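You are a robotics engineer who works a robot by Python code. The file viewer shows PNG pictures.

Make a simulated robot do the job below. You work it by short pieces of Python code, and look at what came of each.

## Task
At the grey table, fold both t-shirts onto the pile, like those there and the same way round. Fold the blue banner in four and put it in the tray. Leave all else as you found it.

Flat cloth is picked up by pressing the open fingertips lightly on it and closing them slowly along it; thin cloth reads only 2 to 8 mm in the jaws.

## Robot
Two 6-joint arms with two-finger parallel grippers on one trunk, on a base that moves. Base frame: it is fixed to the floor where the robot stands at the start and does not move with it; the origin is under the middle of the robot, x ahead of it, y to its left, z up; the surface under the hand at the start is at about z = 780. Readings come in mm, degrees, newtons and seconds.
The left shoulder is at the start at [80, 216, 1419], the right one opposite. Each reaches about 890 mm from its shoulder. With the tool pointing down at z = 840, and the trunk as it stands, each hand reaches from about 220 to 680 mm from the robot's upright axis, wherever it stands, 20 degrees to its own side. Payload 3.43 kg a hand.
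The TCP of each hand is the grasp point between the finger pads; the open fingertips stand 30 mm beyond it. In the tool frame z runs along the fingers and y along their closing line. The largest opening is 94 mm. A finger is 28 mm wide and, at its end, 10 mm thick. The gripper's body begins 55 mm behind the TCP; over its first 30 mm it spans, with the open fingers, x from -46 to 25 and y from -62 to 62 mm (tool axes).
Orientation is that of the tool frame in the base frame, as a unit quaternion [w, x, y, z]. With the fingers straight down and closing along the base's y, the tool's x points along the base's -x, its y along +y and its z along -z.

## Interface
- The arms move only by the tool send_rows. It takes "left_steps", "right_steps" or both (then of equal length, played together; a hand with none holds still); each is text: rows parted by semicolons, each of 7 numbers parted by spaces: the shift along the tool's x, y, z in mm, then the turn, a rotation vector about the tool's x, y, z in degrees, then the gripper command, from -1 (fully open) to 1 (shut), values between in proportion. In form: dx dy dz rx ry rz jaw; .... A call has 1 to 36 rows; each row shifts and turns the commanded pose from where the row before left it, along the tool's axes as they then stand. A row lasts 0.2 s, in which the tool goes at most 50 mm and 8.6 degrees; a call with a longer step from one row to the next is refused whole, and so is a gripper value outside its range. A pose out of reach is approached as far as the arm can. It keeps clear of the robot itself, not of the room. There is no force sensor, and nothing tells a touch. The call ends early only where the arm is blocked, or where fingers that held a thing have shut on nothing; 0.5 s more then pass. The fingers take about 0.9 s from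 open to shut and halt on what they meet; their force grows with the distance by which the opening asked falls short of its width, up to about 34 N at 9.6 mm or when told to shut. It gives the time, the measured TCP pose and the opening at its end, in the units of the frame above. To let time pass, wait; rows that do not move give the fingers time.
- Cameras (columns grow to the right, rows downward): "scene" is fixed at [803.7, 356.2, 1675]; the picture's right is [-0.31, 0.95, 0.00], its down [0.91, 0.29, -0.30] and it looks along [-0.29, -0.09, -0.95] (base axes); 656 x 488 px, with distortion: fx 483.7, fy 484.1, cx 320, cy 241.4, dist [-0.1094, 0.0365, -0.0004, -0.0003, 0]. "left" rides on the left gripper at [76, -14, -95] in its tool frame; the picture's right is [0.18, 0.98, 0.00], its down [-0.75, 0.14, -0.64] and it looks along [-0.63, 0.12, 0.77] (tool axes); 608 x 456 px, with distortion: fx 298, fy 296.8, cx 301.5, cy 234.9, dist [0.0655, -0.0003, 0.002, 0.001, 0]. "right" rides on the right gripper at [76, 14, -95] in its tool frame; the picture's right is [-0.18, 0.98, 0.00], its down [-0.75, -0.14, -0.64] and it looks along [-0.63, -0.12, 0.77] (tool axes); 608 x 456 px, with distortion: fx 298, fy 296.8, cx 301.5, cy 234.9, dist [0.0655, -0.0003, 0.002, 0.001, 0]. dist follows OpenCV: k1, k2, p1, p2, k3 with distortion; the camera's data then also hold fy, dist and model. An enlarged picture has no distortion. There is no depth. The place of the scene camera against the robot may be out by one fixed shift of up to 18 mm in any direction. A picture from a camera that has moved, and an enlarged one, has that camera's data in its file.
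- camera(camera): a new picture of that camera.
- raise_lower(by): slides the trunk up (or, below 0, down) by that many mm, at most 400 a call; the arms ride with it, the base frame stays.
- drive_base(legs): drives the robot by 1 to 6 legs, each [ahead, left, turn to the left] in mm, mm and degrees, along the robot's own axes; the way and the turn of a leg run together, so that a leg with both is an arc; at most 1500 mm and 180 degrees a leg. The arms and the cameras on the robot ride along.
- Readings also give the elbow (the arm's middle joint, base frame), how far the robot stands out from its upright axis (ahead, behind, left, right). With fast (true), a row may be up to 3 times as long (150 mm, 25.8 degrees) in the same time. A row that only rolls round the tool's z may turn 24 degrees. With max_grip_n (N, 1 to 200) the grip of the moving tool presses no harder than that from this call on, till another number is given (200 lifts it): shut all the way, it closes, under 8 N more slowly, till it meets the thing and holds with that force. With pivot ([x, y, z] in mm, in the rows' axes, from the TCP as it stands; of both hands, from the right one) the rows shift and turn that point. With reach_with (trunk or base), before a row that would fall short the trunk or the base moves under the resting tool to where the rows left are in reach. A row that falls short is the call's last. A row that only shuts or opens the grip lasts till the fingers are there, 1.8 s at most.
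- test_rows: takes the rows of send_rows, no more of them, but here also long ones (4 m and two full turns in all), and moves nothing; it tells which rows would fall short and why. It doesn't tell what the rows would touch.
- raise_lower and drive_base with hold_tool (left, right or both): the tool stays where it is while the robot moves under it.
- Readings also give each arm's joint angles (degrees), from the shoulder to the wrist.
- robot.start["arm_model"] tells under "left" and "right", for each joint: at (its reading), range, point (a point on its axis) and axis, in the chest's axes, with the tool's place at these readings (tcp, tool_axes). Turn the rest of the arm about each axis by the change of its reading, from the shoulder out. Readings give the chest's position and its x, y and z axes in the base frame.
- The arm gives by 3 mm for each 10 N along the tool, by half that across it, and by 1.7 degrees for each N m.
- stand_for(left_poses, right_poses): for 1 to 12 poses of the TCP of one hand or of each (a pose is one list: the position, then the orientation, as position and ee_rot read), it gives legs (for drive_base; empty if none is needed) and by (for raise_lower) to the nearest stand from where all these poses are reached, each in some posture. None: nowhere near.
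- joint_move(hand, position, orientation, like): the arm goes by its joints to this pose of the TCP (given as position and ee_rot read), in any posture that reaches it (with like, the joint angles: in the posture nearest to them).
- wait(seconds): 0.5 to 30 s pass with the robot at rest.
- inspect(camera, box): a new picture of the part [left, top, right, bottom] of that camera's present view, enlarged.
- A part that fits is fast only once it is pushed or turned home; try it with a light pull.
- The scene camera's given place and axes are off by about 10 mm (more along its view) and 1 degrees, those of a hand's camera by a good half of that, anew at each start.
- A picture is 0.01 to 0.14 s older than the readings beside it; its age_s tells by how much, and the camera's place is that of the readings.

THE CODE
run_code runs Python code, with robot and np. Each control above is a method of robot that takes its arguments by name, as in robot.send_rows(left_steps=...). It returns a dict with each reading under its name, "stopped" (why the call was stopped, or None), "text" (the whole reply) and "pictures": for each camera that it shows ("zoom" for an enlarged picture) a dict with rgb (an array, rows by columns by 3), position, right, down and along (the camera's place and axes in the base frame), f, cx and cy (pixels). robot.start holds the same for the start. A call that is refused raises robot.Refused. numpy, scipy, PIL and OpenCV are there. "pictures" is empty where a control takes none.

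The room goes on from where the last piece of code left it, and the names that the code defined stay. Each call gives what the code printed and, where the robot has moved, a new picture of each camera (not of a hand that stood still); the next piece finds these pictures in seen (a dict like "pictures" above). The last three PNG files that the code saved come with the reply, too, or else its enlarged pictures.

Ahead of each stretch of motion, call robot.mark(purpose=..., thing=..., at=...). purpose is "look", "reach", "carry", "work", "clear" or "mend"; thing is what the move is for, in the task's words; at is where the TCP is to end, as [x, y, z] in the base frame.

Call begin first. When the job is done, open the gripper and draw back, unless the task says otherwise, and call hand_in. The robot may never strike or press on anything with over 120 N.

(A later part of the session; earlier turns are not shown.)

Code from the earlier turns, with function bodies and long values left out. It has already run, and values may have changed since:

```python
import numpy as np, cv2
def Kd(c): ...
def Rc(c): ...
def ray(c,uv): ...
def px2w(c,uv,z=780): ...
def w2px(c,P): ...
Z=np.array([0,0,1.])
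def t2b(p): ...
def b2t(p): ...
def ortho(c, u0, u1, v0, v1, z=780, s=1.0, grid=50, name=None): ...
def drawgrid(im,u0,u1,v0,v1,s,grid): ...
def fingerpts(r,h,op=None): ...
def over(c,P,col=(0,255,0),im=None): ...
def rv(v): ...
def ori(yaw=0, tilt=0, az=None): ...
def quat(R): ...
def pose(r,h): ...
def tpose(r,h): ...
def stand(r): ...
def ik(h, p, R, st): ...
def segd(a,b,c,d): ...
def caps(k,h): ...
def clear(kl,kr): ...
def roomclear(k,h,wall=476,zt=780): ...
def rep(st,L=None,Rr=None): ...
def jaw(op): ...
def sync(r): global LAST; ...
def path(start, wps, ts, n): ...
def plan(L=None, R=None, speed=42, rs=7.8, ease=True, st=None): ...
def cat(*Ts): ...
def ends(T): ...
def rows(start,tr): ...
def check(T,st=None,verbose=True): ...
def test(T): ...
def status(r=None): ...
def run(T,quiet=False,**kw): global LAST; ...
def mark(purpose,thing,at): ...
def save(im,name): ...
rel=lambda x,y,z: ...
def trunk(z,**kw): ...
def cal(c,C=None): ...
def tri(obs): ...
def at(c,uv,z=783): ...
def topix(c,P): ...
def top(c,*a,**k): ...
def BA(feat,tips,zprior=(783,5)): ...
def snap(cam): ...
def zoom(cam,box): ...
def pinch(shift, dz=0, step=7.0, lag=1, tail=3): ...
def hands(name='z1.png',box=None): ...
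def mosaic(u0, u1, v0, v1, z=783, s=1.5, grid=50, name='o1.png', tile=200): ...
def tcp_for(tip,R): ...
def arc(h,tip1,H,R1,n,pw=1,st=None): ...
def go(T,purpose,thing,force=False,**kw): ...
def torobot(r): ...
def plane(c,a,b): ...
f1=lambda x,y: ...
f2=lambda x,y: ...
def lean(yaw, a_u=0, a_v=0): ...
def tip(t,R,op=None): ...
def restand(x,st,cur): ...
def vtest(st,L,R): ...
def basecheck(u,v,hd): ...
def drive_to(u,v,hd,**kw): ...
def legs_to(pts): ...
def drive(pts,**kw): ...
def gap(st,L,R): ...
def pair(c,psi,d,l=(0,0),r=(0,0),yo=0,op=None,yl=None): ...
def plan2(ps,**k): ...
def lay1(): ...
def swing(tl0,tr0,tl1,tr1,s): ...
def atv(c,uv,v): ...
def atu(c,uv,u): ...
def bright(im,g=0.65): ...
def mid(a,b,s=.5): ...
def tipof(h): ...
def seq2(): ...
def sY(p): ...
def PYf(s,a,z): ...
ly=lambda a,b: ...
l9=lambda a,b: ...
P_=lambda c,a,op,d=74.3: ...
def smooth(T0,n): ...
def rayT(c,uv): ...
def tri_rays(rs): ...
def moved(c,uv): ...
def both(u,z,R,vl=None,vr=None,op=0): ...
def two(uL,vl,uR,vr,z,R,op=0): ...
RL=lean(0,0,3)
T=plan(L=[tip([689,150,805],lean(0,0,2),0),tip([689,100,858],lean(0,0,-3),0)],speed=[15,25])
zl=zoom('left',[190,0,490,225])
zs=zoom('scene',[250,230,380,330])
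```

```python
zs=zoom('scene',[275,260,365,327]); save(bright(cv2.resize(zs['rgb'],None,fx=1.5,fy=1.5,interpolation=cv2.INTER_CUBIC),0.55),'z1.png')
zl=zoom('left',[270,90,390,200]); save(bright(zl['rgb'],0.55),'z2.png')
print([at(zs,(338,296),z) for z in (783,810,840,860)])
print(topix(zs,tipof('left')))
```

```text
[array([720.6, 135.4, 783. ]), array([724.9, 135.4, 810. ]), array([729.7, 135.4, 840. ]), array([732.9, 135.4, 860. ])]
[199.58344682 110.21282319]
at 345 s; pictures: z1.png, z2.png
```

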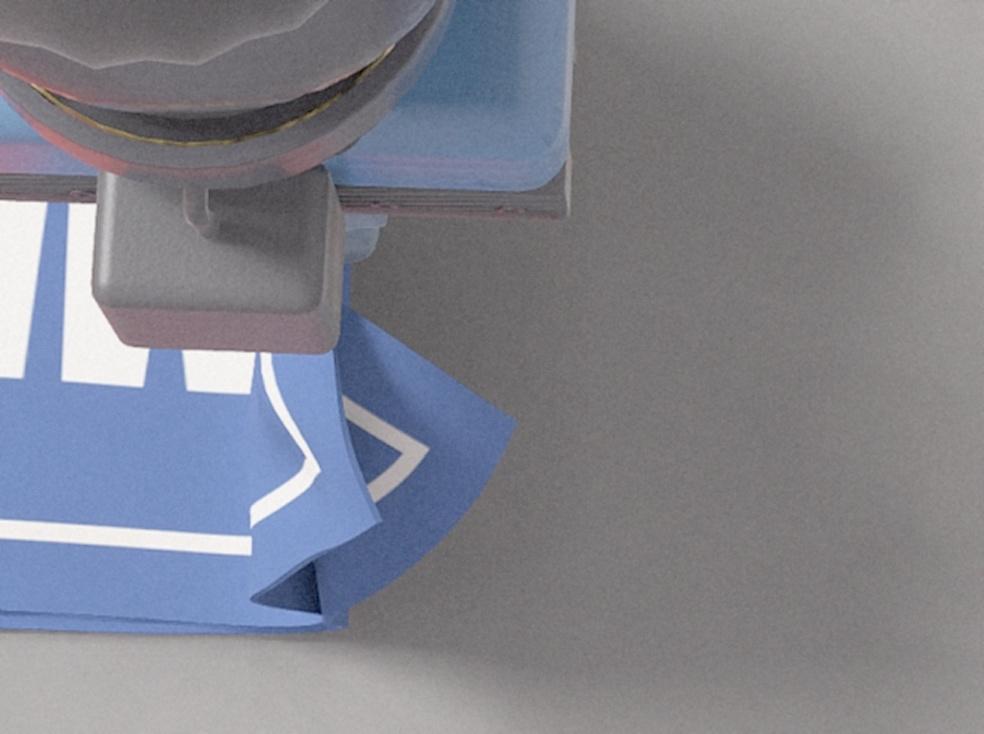

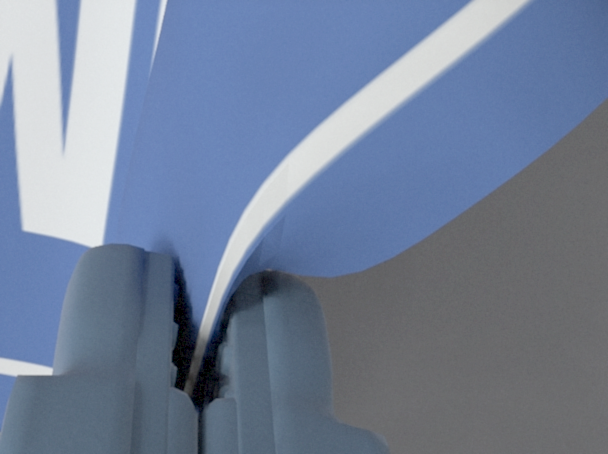

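```python
T=plan(L=[tip([689,10,918],ori(0,10,80),0),tip([689,-90,868],ori(0,23,90),0),tip([689,-150,818],ori(0,32,90),0)],speed=[26,26,20])
go(T,'work','blue banner')
im=mosaic(570,800,-260,80,z=790,s=2.5,grid=50,name='o1.png',tile=160)
zl=zoom('left',[150,0,490,255]); zr=zoom('right',[230,180,390,300]); save(np.hstack([bright(zl['rgb']),bright(zr['rgb'])[:454]]),'z1.png')
```

```text
rows 13 {'gap': 68, 'wall': 329, 'table': 80, 'marg': 4, 'D': 643} [] 
  left [ 690.  -168.2  843.6] err [ 1.  -2.3  0.2] 0.4deg open 4.5
  right [ 626.4 -407.3  978.3] err [ 0.2 -0.9 -0.3] 0.0deg open 44.3
  stand [ 266.6 -149.5    0.1 1440.2] t 348.0 stopped None
at 348 s; pictures: scene, left, o1.png, z1.png
```

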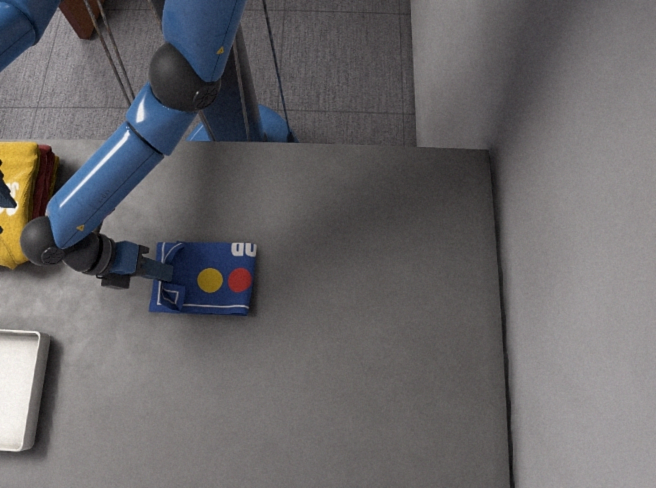

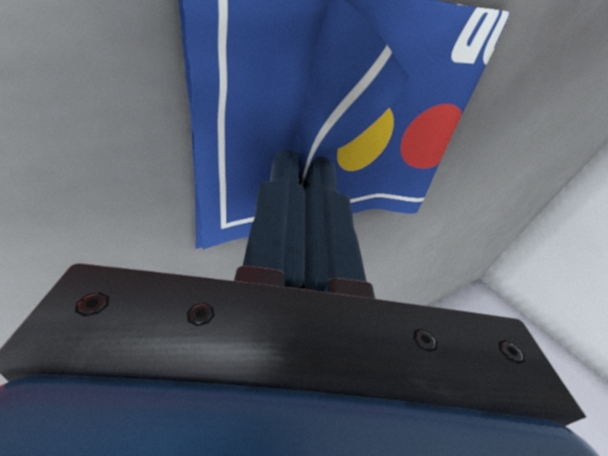

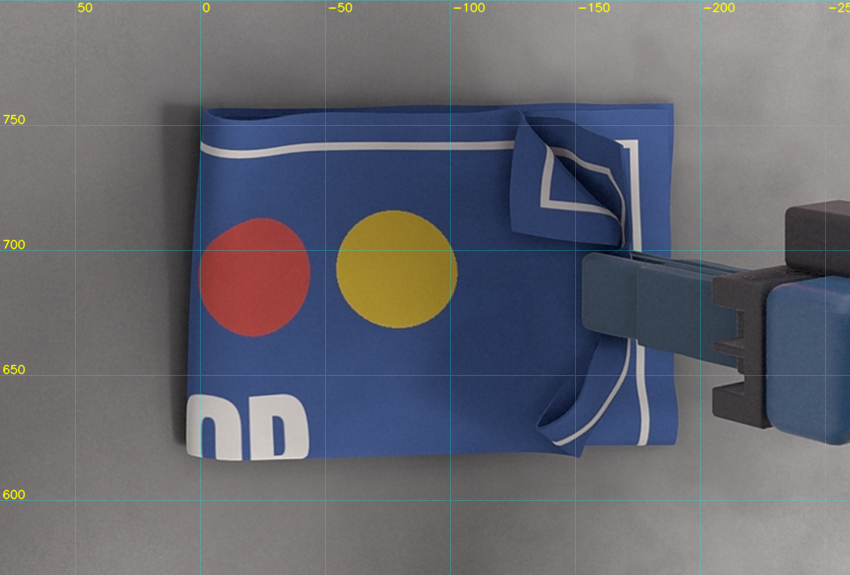

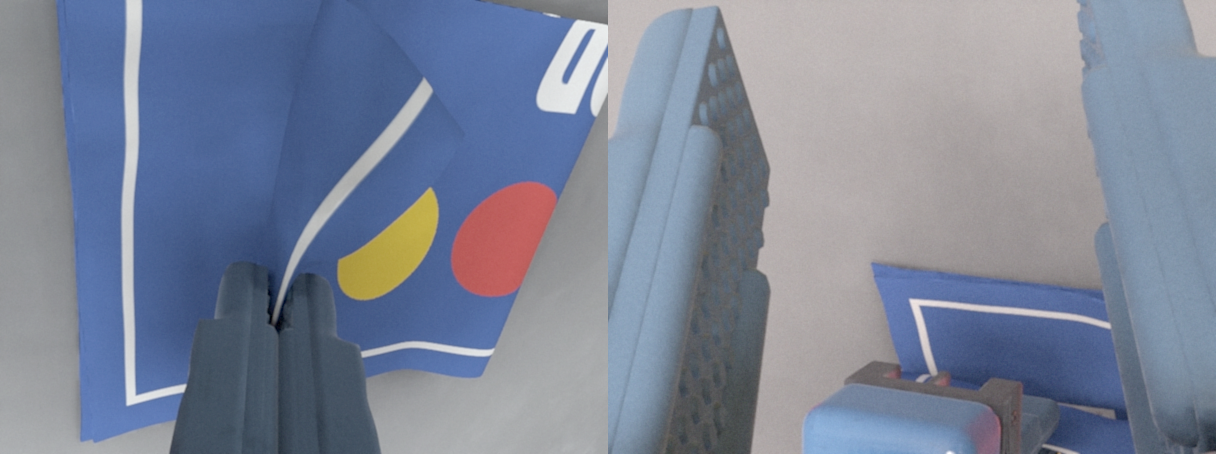

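```python
R1=ori(0,32,90)
T1=plan(L=[tip([689,-155,800],R1,0)],speed=12)
e=ends(T1); T2={h:[(e[h][0],e[h][1],o) for o in (14,24,24)] for h in e}
T3=plan(L=[tip([689,-172,800],ori(0,22,90),24),tip([689,-205,798],ori(0,8,90),24),tip([689,-218,815],ori(0,3,90),24),tip([680,-205,880],ori(20,0,90),34)],speed=[12,14,20,35],st=ends(T2))
T=cat(T1,T2,T3)
go(T,'clear','blue banner')
im=mosaic(570,800,-260,80,z=790,s=2.5,grid=50,name='o1.png',tile=160)
```

```text
rows 12 {'gap': 69, 'wall': 355, 'table': 62, 'marg': 14, 'D': 657} [] 
  left [ 681.6 -206.4  910. ] err [ 1.6 -1.4  0. ] 0.2deg open 33.5
  right [ 626.4 -407.1  978.4] err [ 0.1 -0.7 -0.2] 0.0deg open 44.3
  stand [ 266.5 -149.1    0.1 1440.2] t 356.3 stopped None
at 356 s; pictures: scene, left, o1.png
```

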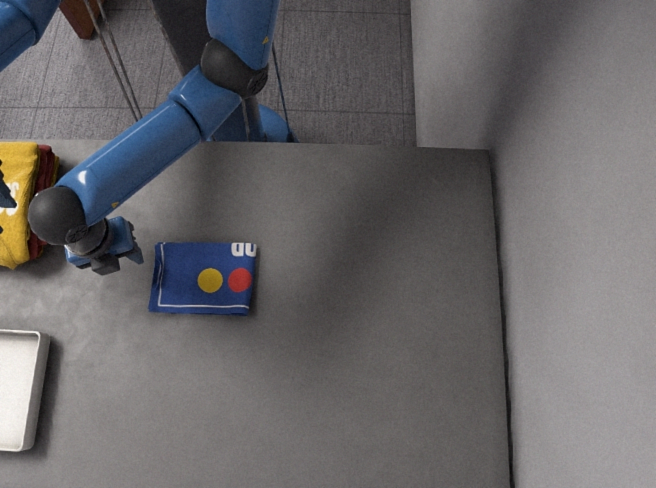

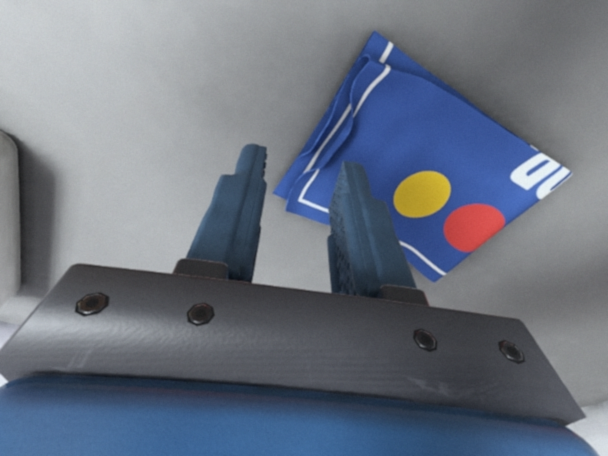

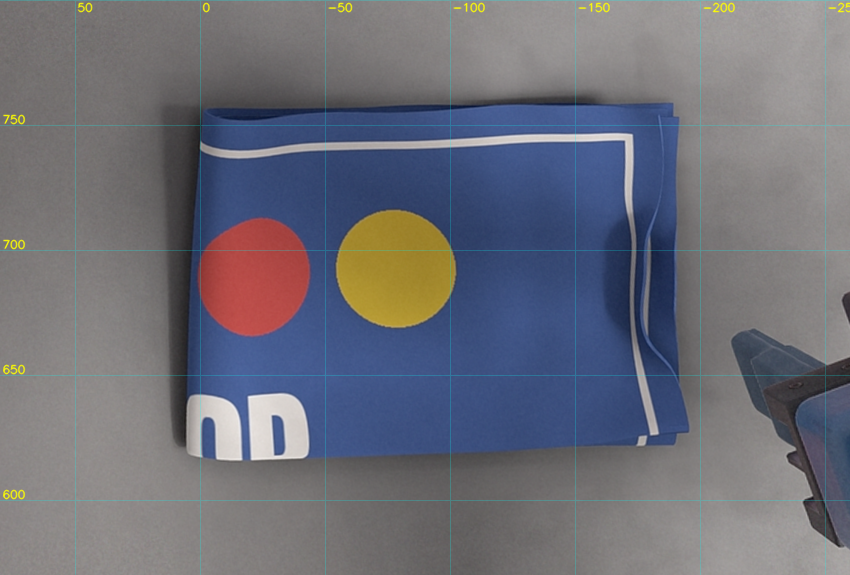

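```python
RLc=lean(-91,-7,0); RRc=lean(89,-7,0)
pL=np.array([634,-29,783.]); pR=np.array([638,-168,783.])
T=plan(L=[tip([640,-45,868],lean(-75,-6,0),44),tip(pL+Z*38,RLc,44),tip(pL,RLc,44)],
       R=[tip([636,-215,880],lean(89,-10,0),44),tip(pR+Z*38,RRc,44),tip(pR,RRc,44)],speed=[40,25,15])
check(T); test(T)
st3=np.array([255,-235,-10,1330.])
for u,z,t in((985,915,45),(860,795,25),(860,795,10)):
    rep(st3,tip([u,-426,z],lean(-90,-t,0)),tip([u,-565,z],lean(90,-t,0)))
print(basecheck(255,-235,-10),basecheck(262,-260,-8),basecheck(266,-280,0),basecheck(250,-300,-5))
Rc_=snap('right'); save(bright(top(Rc_,760,1080,-560,-330,z=818,s=2.5,grid=50)),'z1.png')
im=mosaic(760,1080,-560,-330,z=818,s=2.5,grid=50,name='o1.png',tile=160)
```

```text
rows 18 {'gap': 35, 'wall': 340, 'table': 80, 'marg': 13, 'D': 536} [] 
every row is in reach
 l: ok D644 J[-31  43  52 -32 -62 -42] Ez1090 room[458 152] r: ok D588 J[ -1  31  74  -9 -60 103] Ez1037 room[882 152] gap 35
 l: ok D638 J[-35  34  55 -18 -72 -42] Ez1051 room[458  68] r: ok D575 J[ -3  20  78  -6 -73 103] Ez1001 room[882  68] gap 35
 l: ok D667 J[-31  45  38  -7 -76 -48] Ez1100 room[458  88] r: ok D614 J[ -1  30  65  -2 -85 101] Ez1035 room[882  88] gap 35
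{'stay': 2, 'leg': 58, 'wall': 412} {'stay': -1, 'leg': 34, 'wall': 433} {'stay': 9, 'leg': 17, 'wall': 440} {'stay': 16, 'leg': 3, 'wall': 468}
at 356 s; pictures: scene, z1.png, o1.png
```

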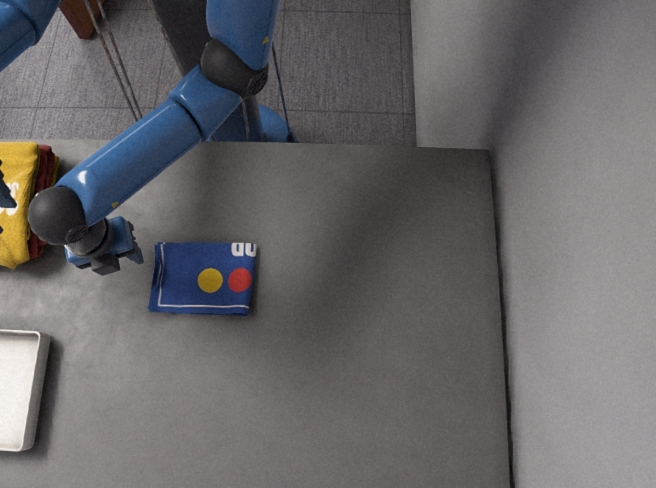

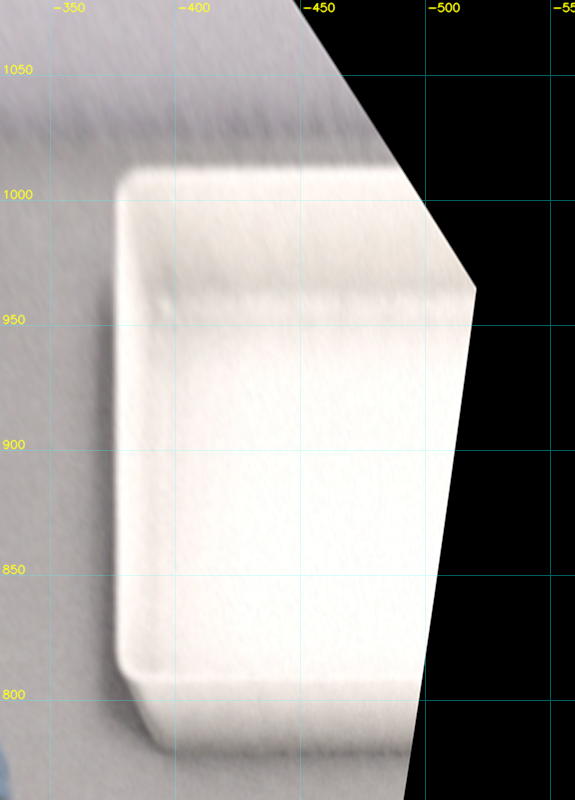

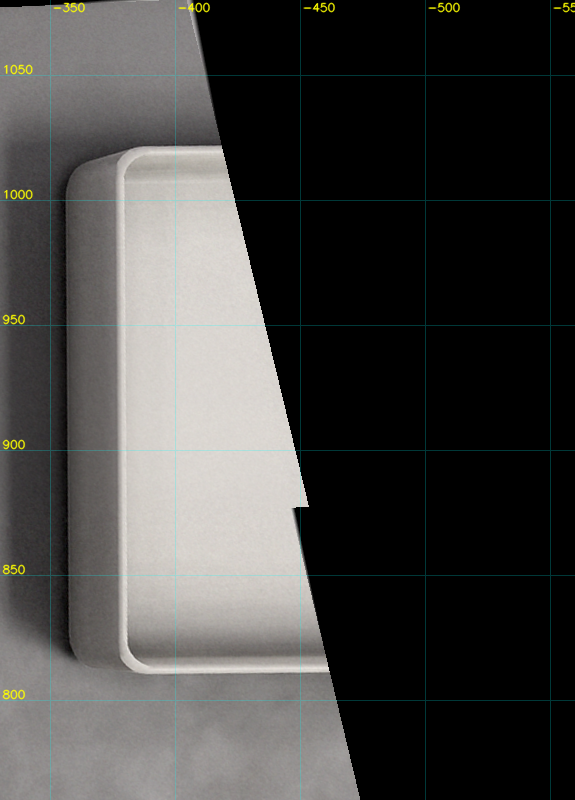

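```python
go(T,'reach','blue banner')
zl,zr=hands('z1.png'); save(np.hstack([bright(zl['rgb']),bright(zr['rgb'])]),'z1.png')
```

```text
rows 18 {'gap': 35, 'wall': 340, 'table': 80, 'marg': 13, 'D': 536} [] 
  left [631.5 -29.8 814.1] err [ 1.2 -0.8  1.3] 0.3deg open 43.4
  right [ 634.4 -168.3  813.9] err [ 0.1 -0.3  1.1] 0.4deg open 44.3
  stand [ 265.5 -148.9    0.1 1440.3] t 360.4 stopped None
at 360 s; pictures: scene, right, left, z1.png
```

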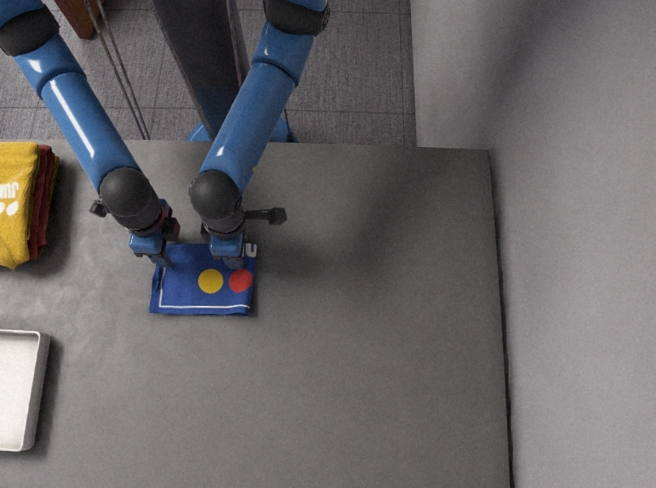

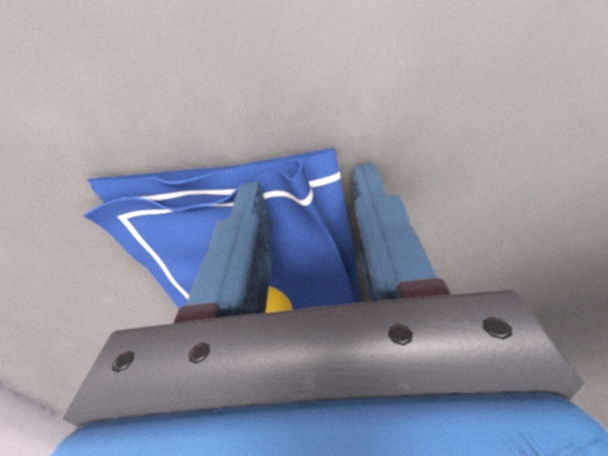

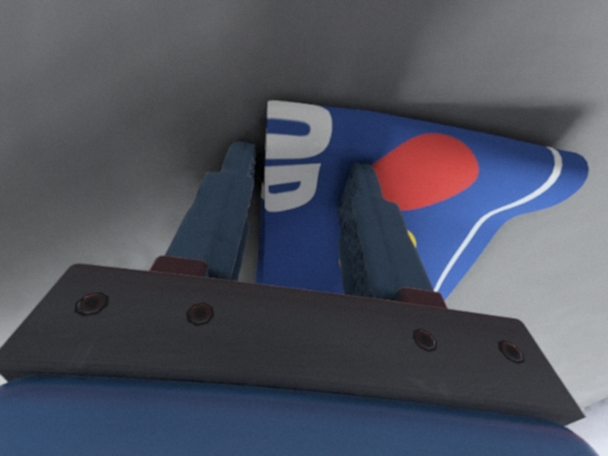

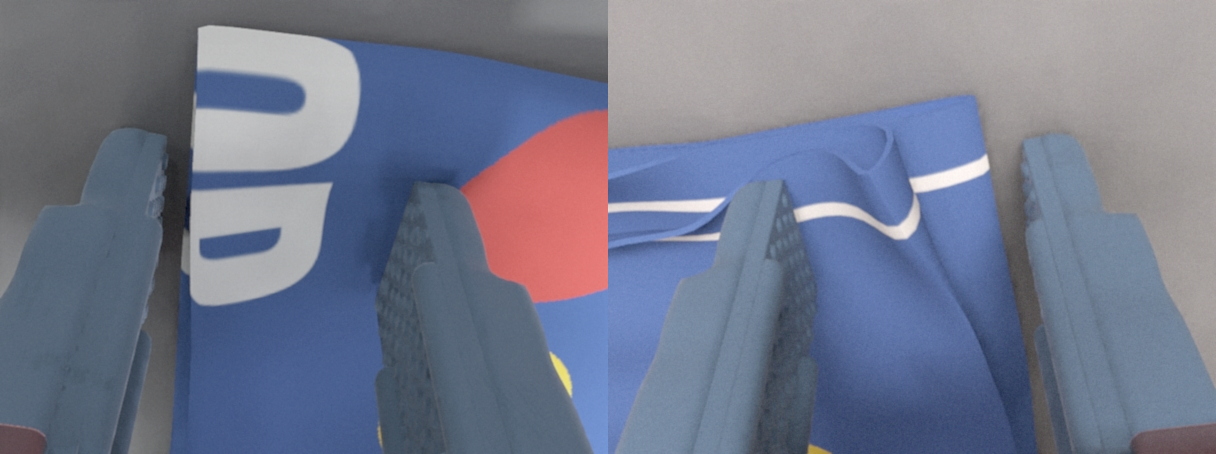

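```python
T=pinch({'left':[17,0,0],'right':[17,0,0]},dz=-1,lag=-0.4)
go(T,'reach','blue banner')
zl,zr=hands('z1.png'); save(np.hstack([bright(zl['rgb']),bright(zr['rgb'])]),'z1.png')
```

```text
rows 10 {'gap': 35, 'wall': 343, 'table': 79, 'marg': 35, 'D': 546} [] 
  left [648.4 -30.6 814.5] err [ 1.1 -1.6  2.7] 0.5deg open 7.9
  right [ 651.2 -168.4  813.5] err [-0.1 -0.4  1.7] 0.4deg open 4.9
  stand [ 264.6 -149.1    0.1 1440.2] t 362.5 stopped None
at 363 s; pictures: scene, right, left, z1.png
```

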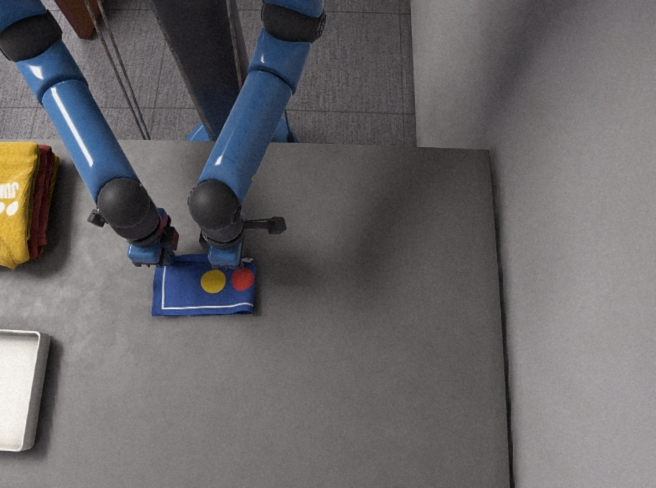

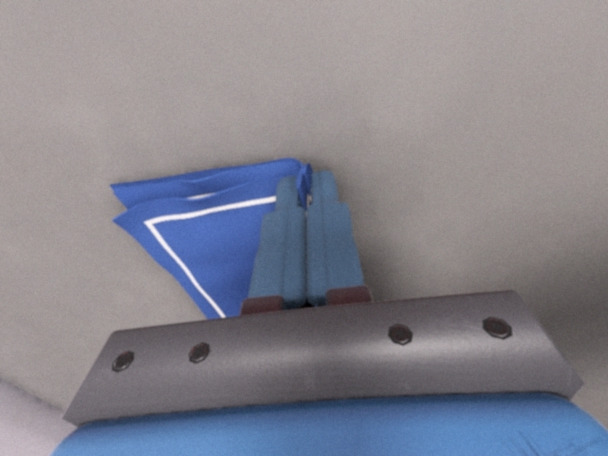

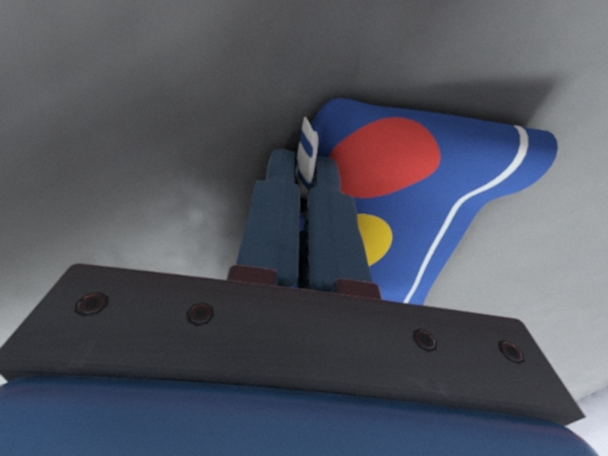

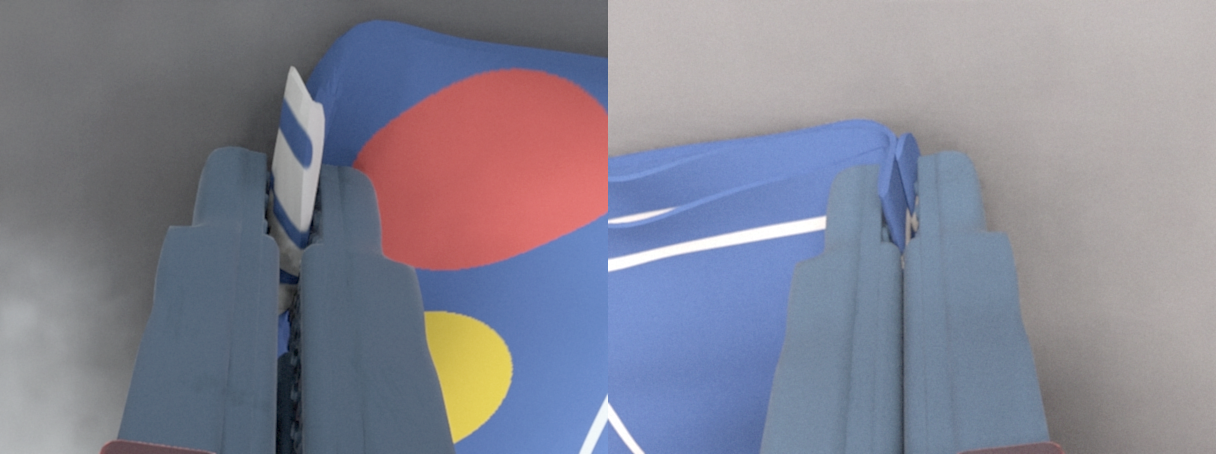

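```python
cur=stand(LAST); st3=np.array([252,-235,-10,1340.])
sepv=tipof('left')[1]-tipof('right')[1]; print(sepv,tipof('left'),tipof('right'))
vc=-496-3   # packet centre is about 3 mm left of the middle between the hands
def tr2(u,z,t,op=0,vc_=None):
    v_=vc if vc_ is None else vc_
    return tip([u-2,v_+sepv/2,z],lean(-91,-t,0),op),tip([u+2,v_-sepv/2,z],lean(89,-t,0),op)
hov=[restand(x,st3,cur) for x in tr2(935,950,40)]; print([ (x[0]+30*x[1][:,2]).round(0) for x in hov])
tl,tr_=tipof('left'),tipof('right')
T=plan(L=[tip(tl+[25,0,50],lean(-91,-12,0),0),tip(tl+[110,-25,150],lean(-88,-26,0),0),hov[0]],
       R=[tip(tr_+[25,0,50],lean(89,-12,0),0),tip(tr_+[117,-25,150],lean(92,-26,0),0),hov[1]],speed=[18,30,32])
print([round(np.linalg.norm((a[0]+30*a[1][:,2])-(b[0]+30*b[1][:,2]))) for a,b in zip(T['left'],T['right'])])
go(T,'carry','blue banner')
zl,zr=hands('z1.png',box=[150,0,470,240]); save(np.hstack([bright(zl['rgb']),bright(zr['rgb'])]),'z1.png')
```

```text
139.0 [651. -29. 782.] [ 655. -168.  782.]
[array([ 969., -221., 1050.]), array([ 998., -357., 1050.])]
[139, 139, 139, 139, 139, 139, 139, 139, 140, 140, 140, 139, 139, 139, 139, 139, 139]
rows 17 {'gap': 35, 'wall': 347, 'table': 92, 'marg': 28, 'D': 608} [] 
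  left [ 951.9 -225.4 1072.6] err [ 1.7 -1.2 -0.6] 0.2deg open 6.4
  right [ 978.8 -361.8 1072.9] err [ 0.1 -1.5 -0.3] 0.3deg open 4.5
  stand [ 266.8 -149.1    0.1 1440.2] t 367.1 stopped None
at 367 s; pictures: scene, right, left, z1.png
```

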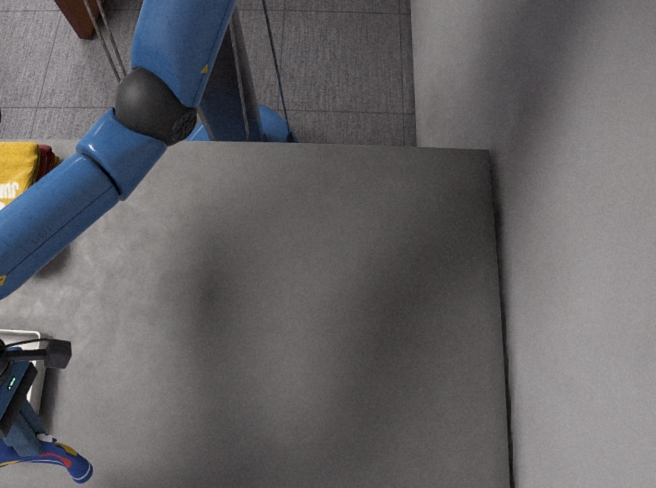

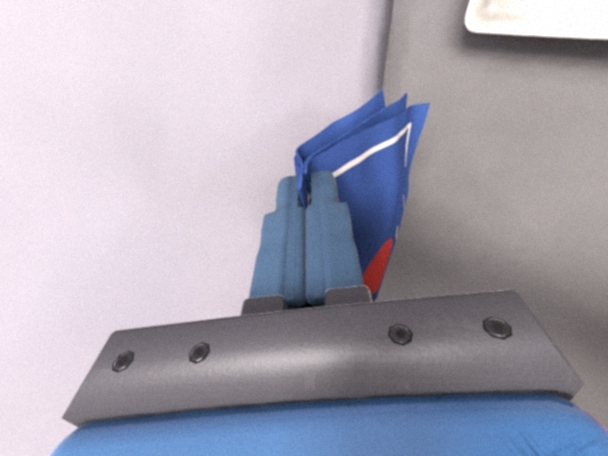

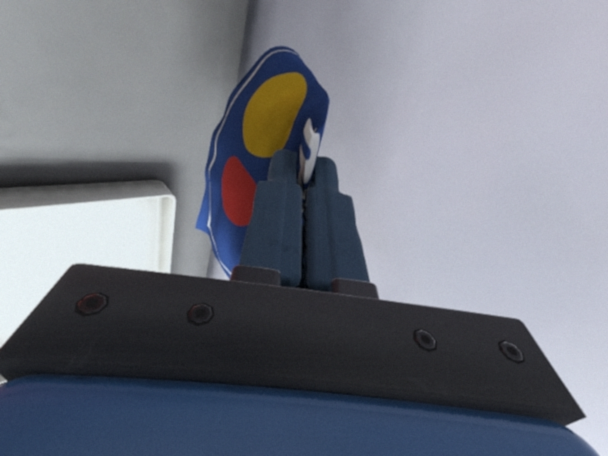

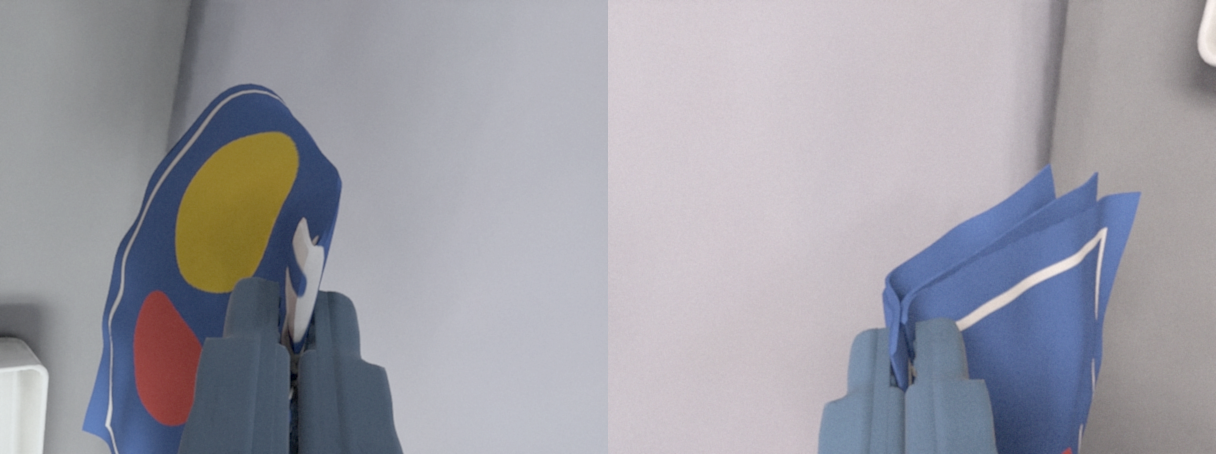

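```python
mark('carry','blue banner',[915,vc,1070])
drive([[252,-235,-10]])
Lc=snap('left'); Rc_=snap('right')
save(np.hstack([bright(top(c,760,1080,-680,-330,z=817,s=1.7,grid=50),0.9) for c in (Lc,Rc_)]),'z1.png')
```

```text
{'stay': 4, 'leg': 59, 'wall': 329}
  left [ 911.  -436.8 1072.7] err [0. 0. 0.] 0.0deg open 6.4
  right [ 913.5 -575.6 1073.1] err [0. 0. 0.] 0.0deg open 4.5
  stand [ 250.3 -239.5  -10.2 1440.2] t 368.9 stopped None
at 369 s; pictures: scene, right, left, z1.png
```

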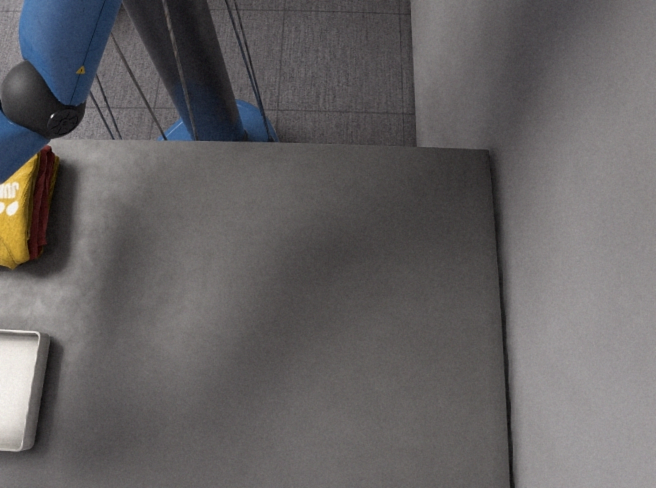

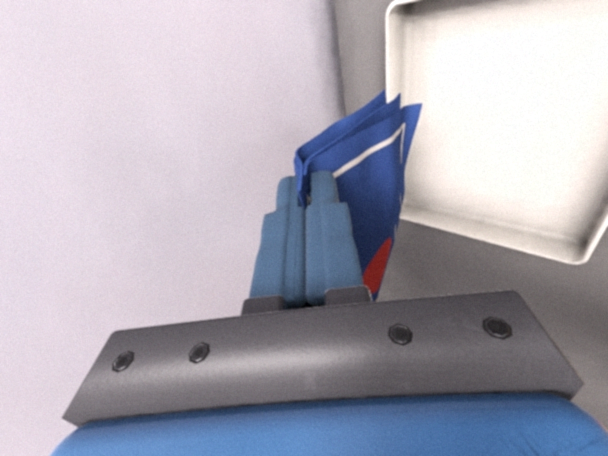

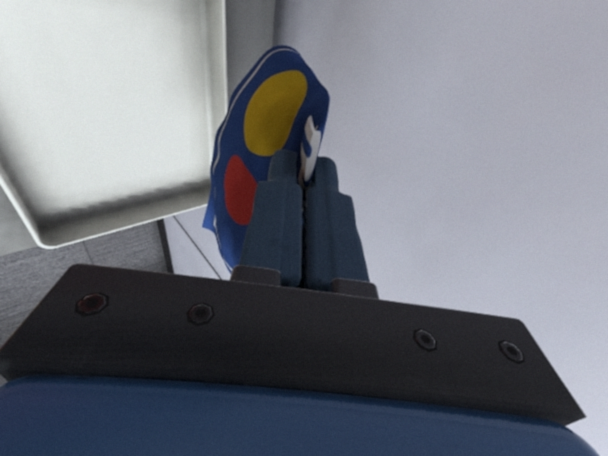

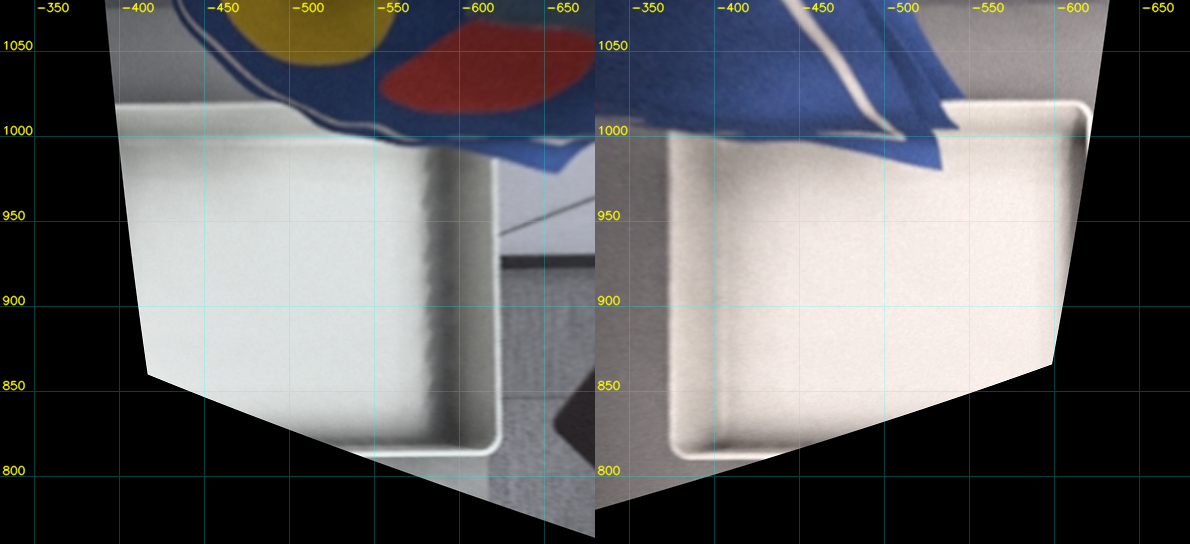

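```python
print('bottom corner',tri([(Rc_,(422,103)),(Lc,(203,226))]),tipof('left'),tipof('right'))
mark('carry','blue banner',[912,-506,973])
trunk(1340)
vc=-502.5
ps=[tr2(968,938,44),tr2(972,905,44),tr2(938,852,38),tr2(888,802,28)]
T=plan2(ps,speed=[22,16,20,18]); check(T); test(T)
zl,zr=hands('z1.png',box=[150,0,470,240]); save(np.hstack([bright(zl['rgb']),bright(zr['rgb'])]),'z1.png')
```

```text
bottom corner (array([ 939.6, -569.7,  912.8]), [[-1.1, 0.1], [-0.8, 0.0]]) [ 930.26409799 -436.67545192 1049.69510266] [ 932.89091875 -575.58314108 1050.20488478]
  left [ 911.9 -433.6  973.7] err [0. 0. 0.] 0.0deg open 6.4
  right [ 914.6 -572.6  973.9] err [0. 0. 0.] 0.0deg open 4.5
  stand [ 251.3 -235.7  -10.1 1340.4] t 370.8 stopped None
rows 11 {'gap': 35, 'wall': 459, 'table': 70, 'marg': 43, 'D': 658} [] 
every row is in reach
at 371 s; pictures: scene, right, left, z1.png
```

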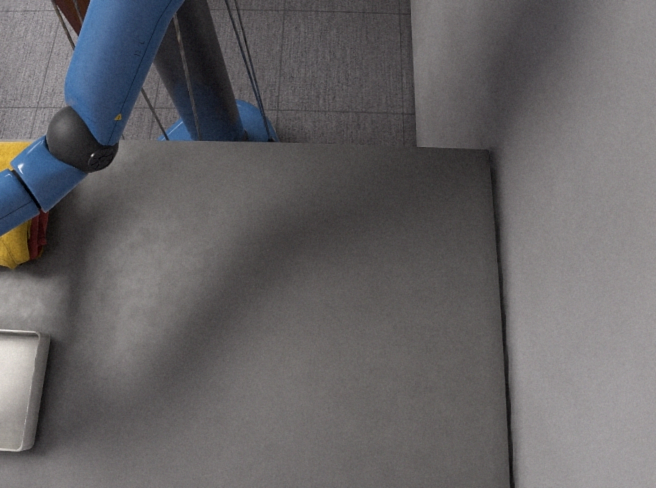

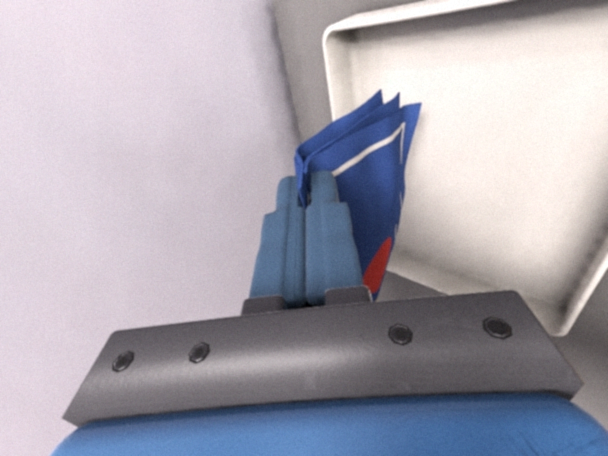

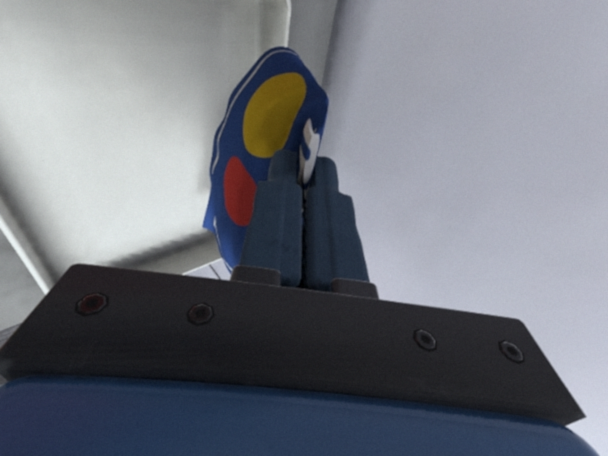

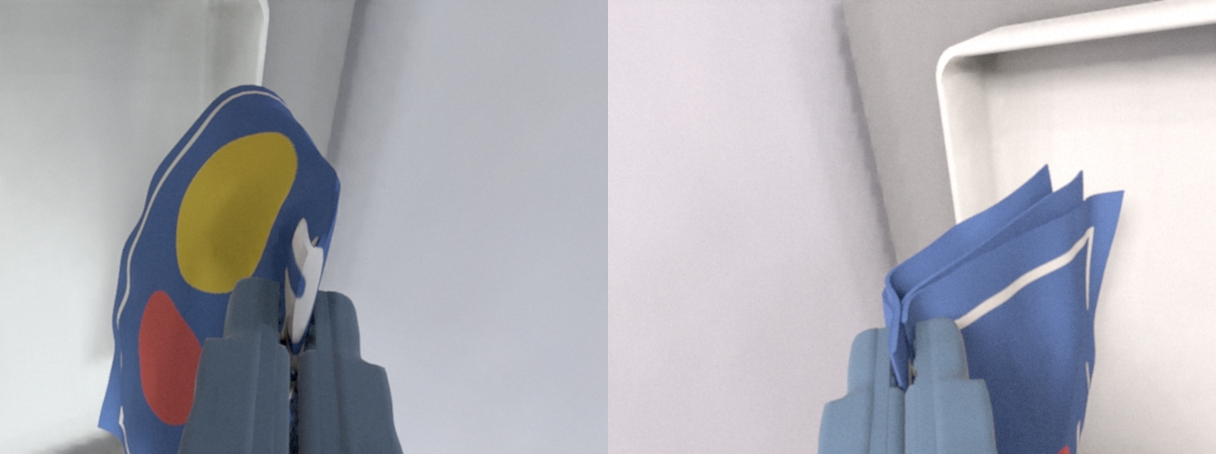

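```python
ps=[tr2(974,944,47),tr2(972,920,47),tr2(925,868,41),tr2(872,803,30)]
T=plan2(ps,speed=[20,13,20,18])
go(T,'carry','blue banner')
Lc=snap('left'); Rc_=snap('right')
save(np.hstack([bright(top(c,790,1040,-640,-350,z=788,s=2,grid=50),0.8) for c in (Lc,Rc_)]),'z1.png')
```

```text
rows 12 {'gap': 35, 'wall': 459, 'table': 68, 'marg': 45, 'D': 645} [] 
  left [ 854.5 -433.5  827.6] err [-0.5 -0.5 -1.4] 0.4deg open 6.2
  right [ 858.5 -571.6  828.4] err [-0.5  0.4 -0.6] 0.3deg open 4.5
  stand [ 251.5 -235.7  -10.1 1340.4] t 374.9 stopped None
at 375 s; pictures: scene, right, left, z1.png
```

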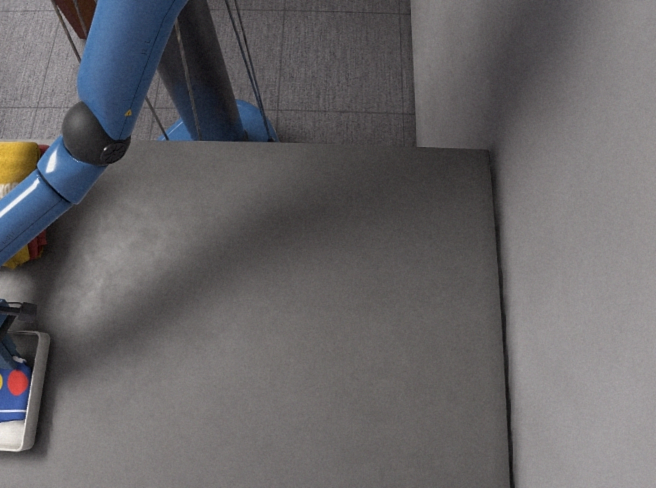

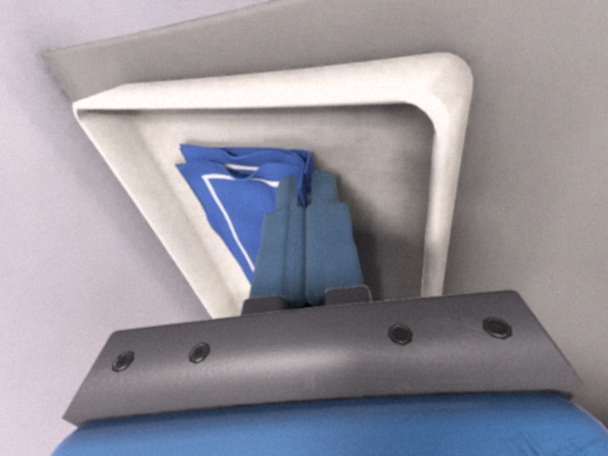

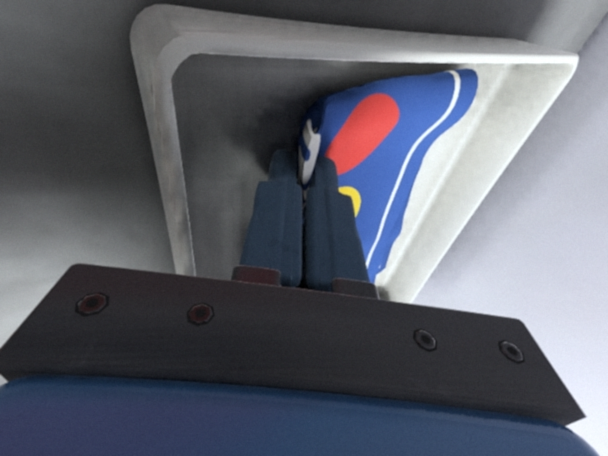

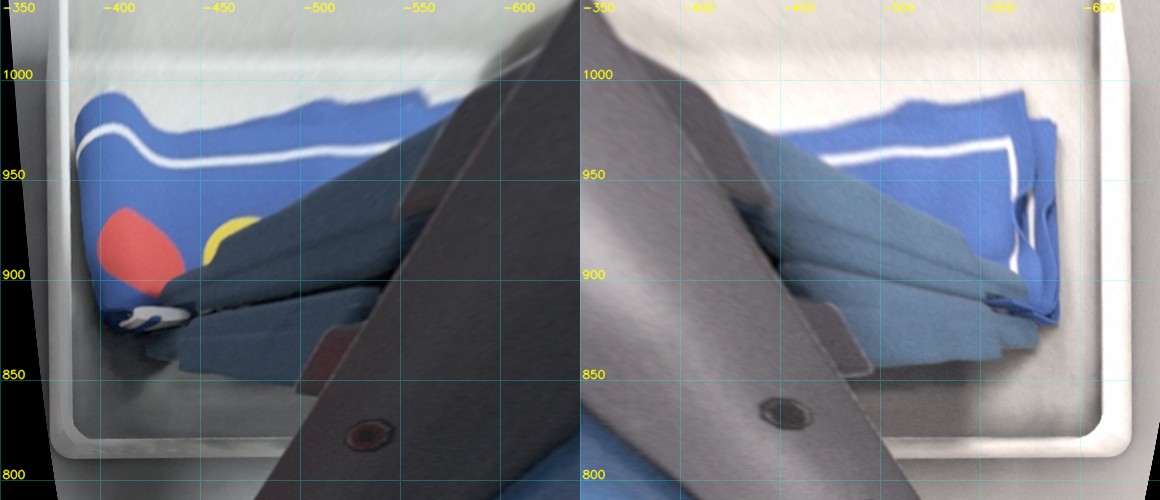

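```python
vc=-506
T1=plan2([tr2(872,797,24)],speed=10)
e=ends(T1); T2={h:[(e[h][0],e[h][1],o) for o in (16,27,27)] for h in e}
fin=(tip([775,-400,965],lean(-91,-24,0),94),tip([775,-600,965],lean(89,-24,0),94))
T3=plan2([tr2(860,801,14,27),tr2(850,828,13,27),tr2(828,875,15,45),fin],speed=[10,14,25,35],st=ends(T2))
T=cat(T1,T2,T3)
go(T,'clear','blue banner')
Lc=snap('left'); Rc_=snap('right')
save(np.hstack([bright(top(c,790,1040,-640,-350,z=790,s=2,grid=50),0.8) for c in (Lc,Rc_)]),'z1.png')
```

```text
rows 13 {'gap': 35, 'wall': 459, 'table': 72, 'marg': 8, 'D': 664} [] 
  left [ 762.2 -400.   992. ] err [-0.6  0.  -0.4] 0.2deg open 94.0
  right [ 762.5 -599.9  992.2] err [-0.3  0.1 -0.2] 0.2deg open 93.6
  stand [ 251.8 -235.7  -10.1 1340.4] t 379.1 stopped None
at 379 s; pictures: scene, right, left, z1.png
```

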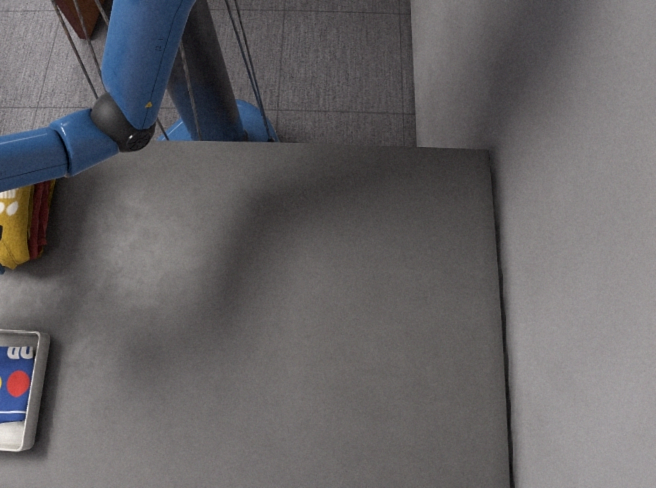

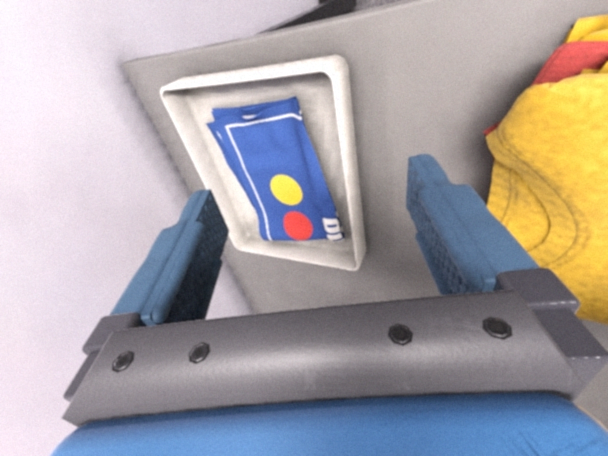

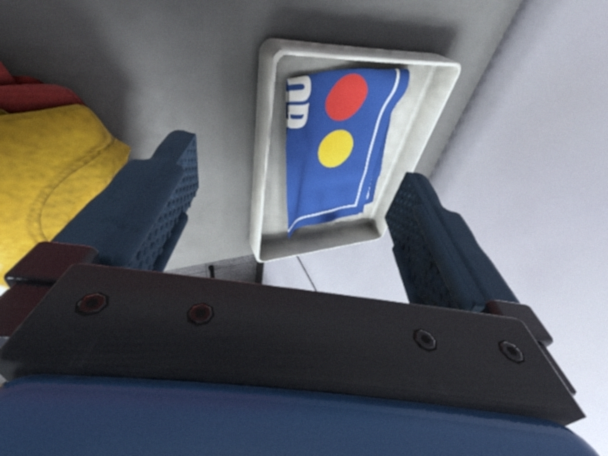

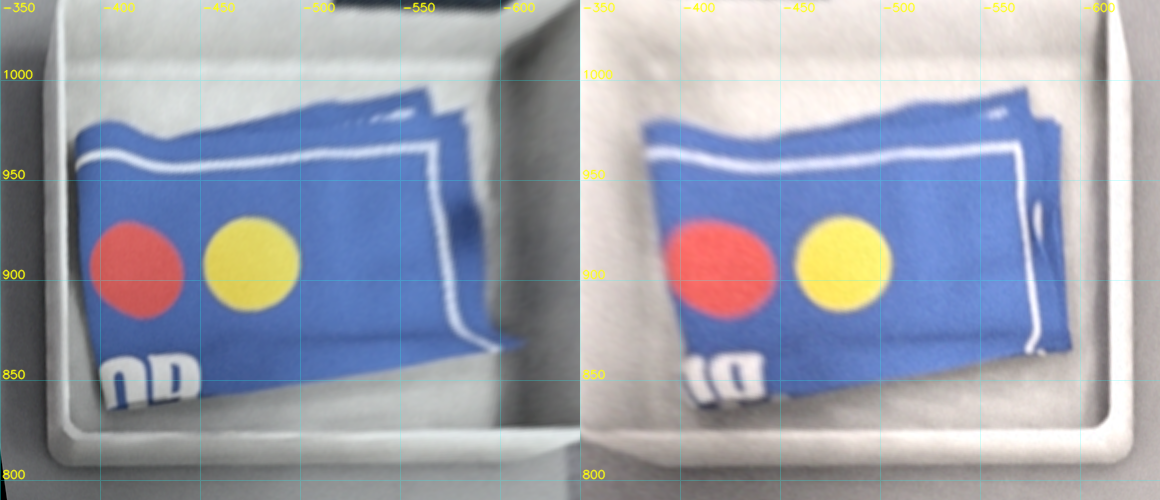

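```python
a=zoom('right',[170,70,400,260]); b=zoom('left',[230,50,460,250]); save(np.hstack([bright(a['rgb'],0.9),bright(b['rgb'],0.8)]),'z1.png')
a2=zoom('right',[200,80,320,170]); b2=zoom('left',[270,160,390,250]); save(np.hstack([bright(a2['rgb'],0.8),bright(b2['rgb'],0.7)]),'z2.png')
c=zoom('scene',[0,320,150,460]); save(bright(c['rgb']),'z3.png')
```

```text
at 379 s; pictures: z1.png, z2.png, z3.png
```

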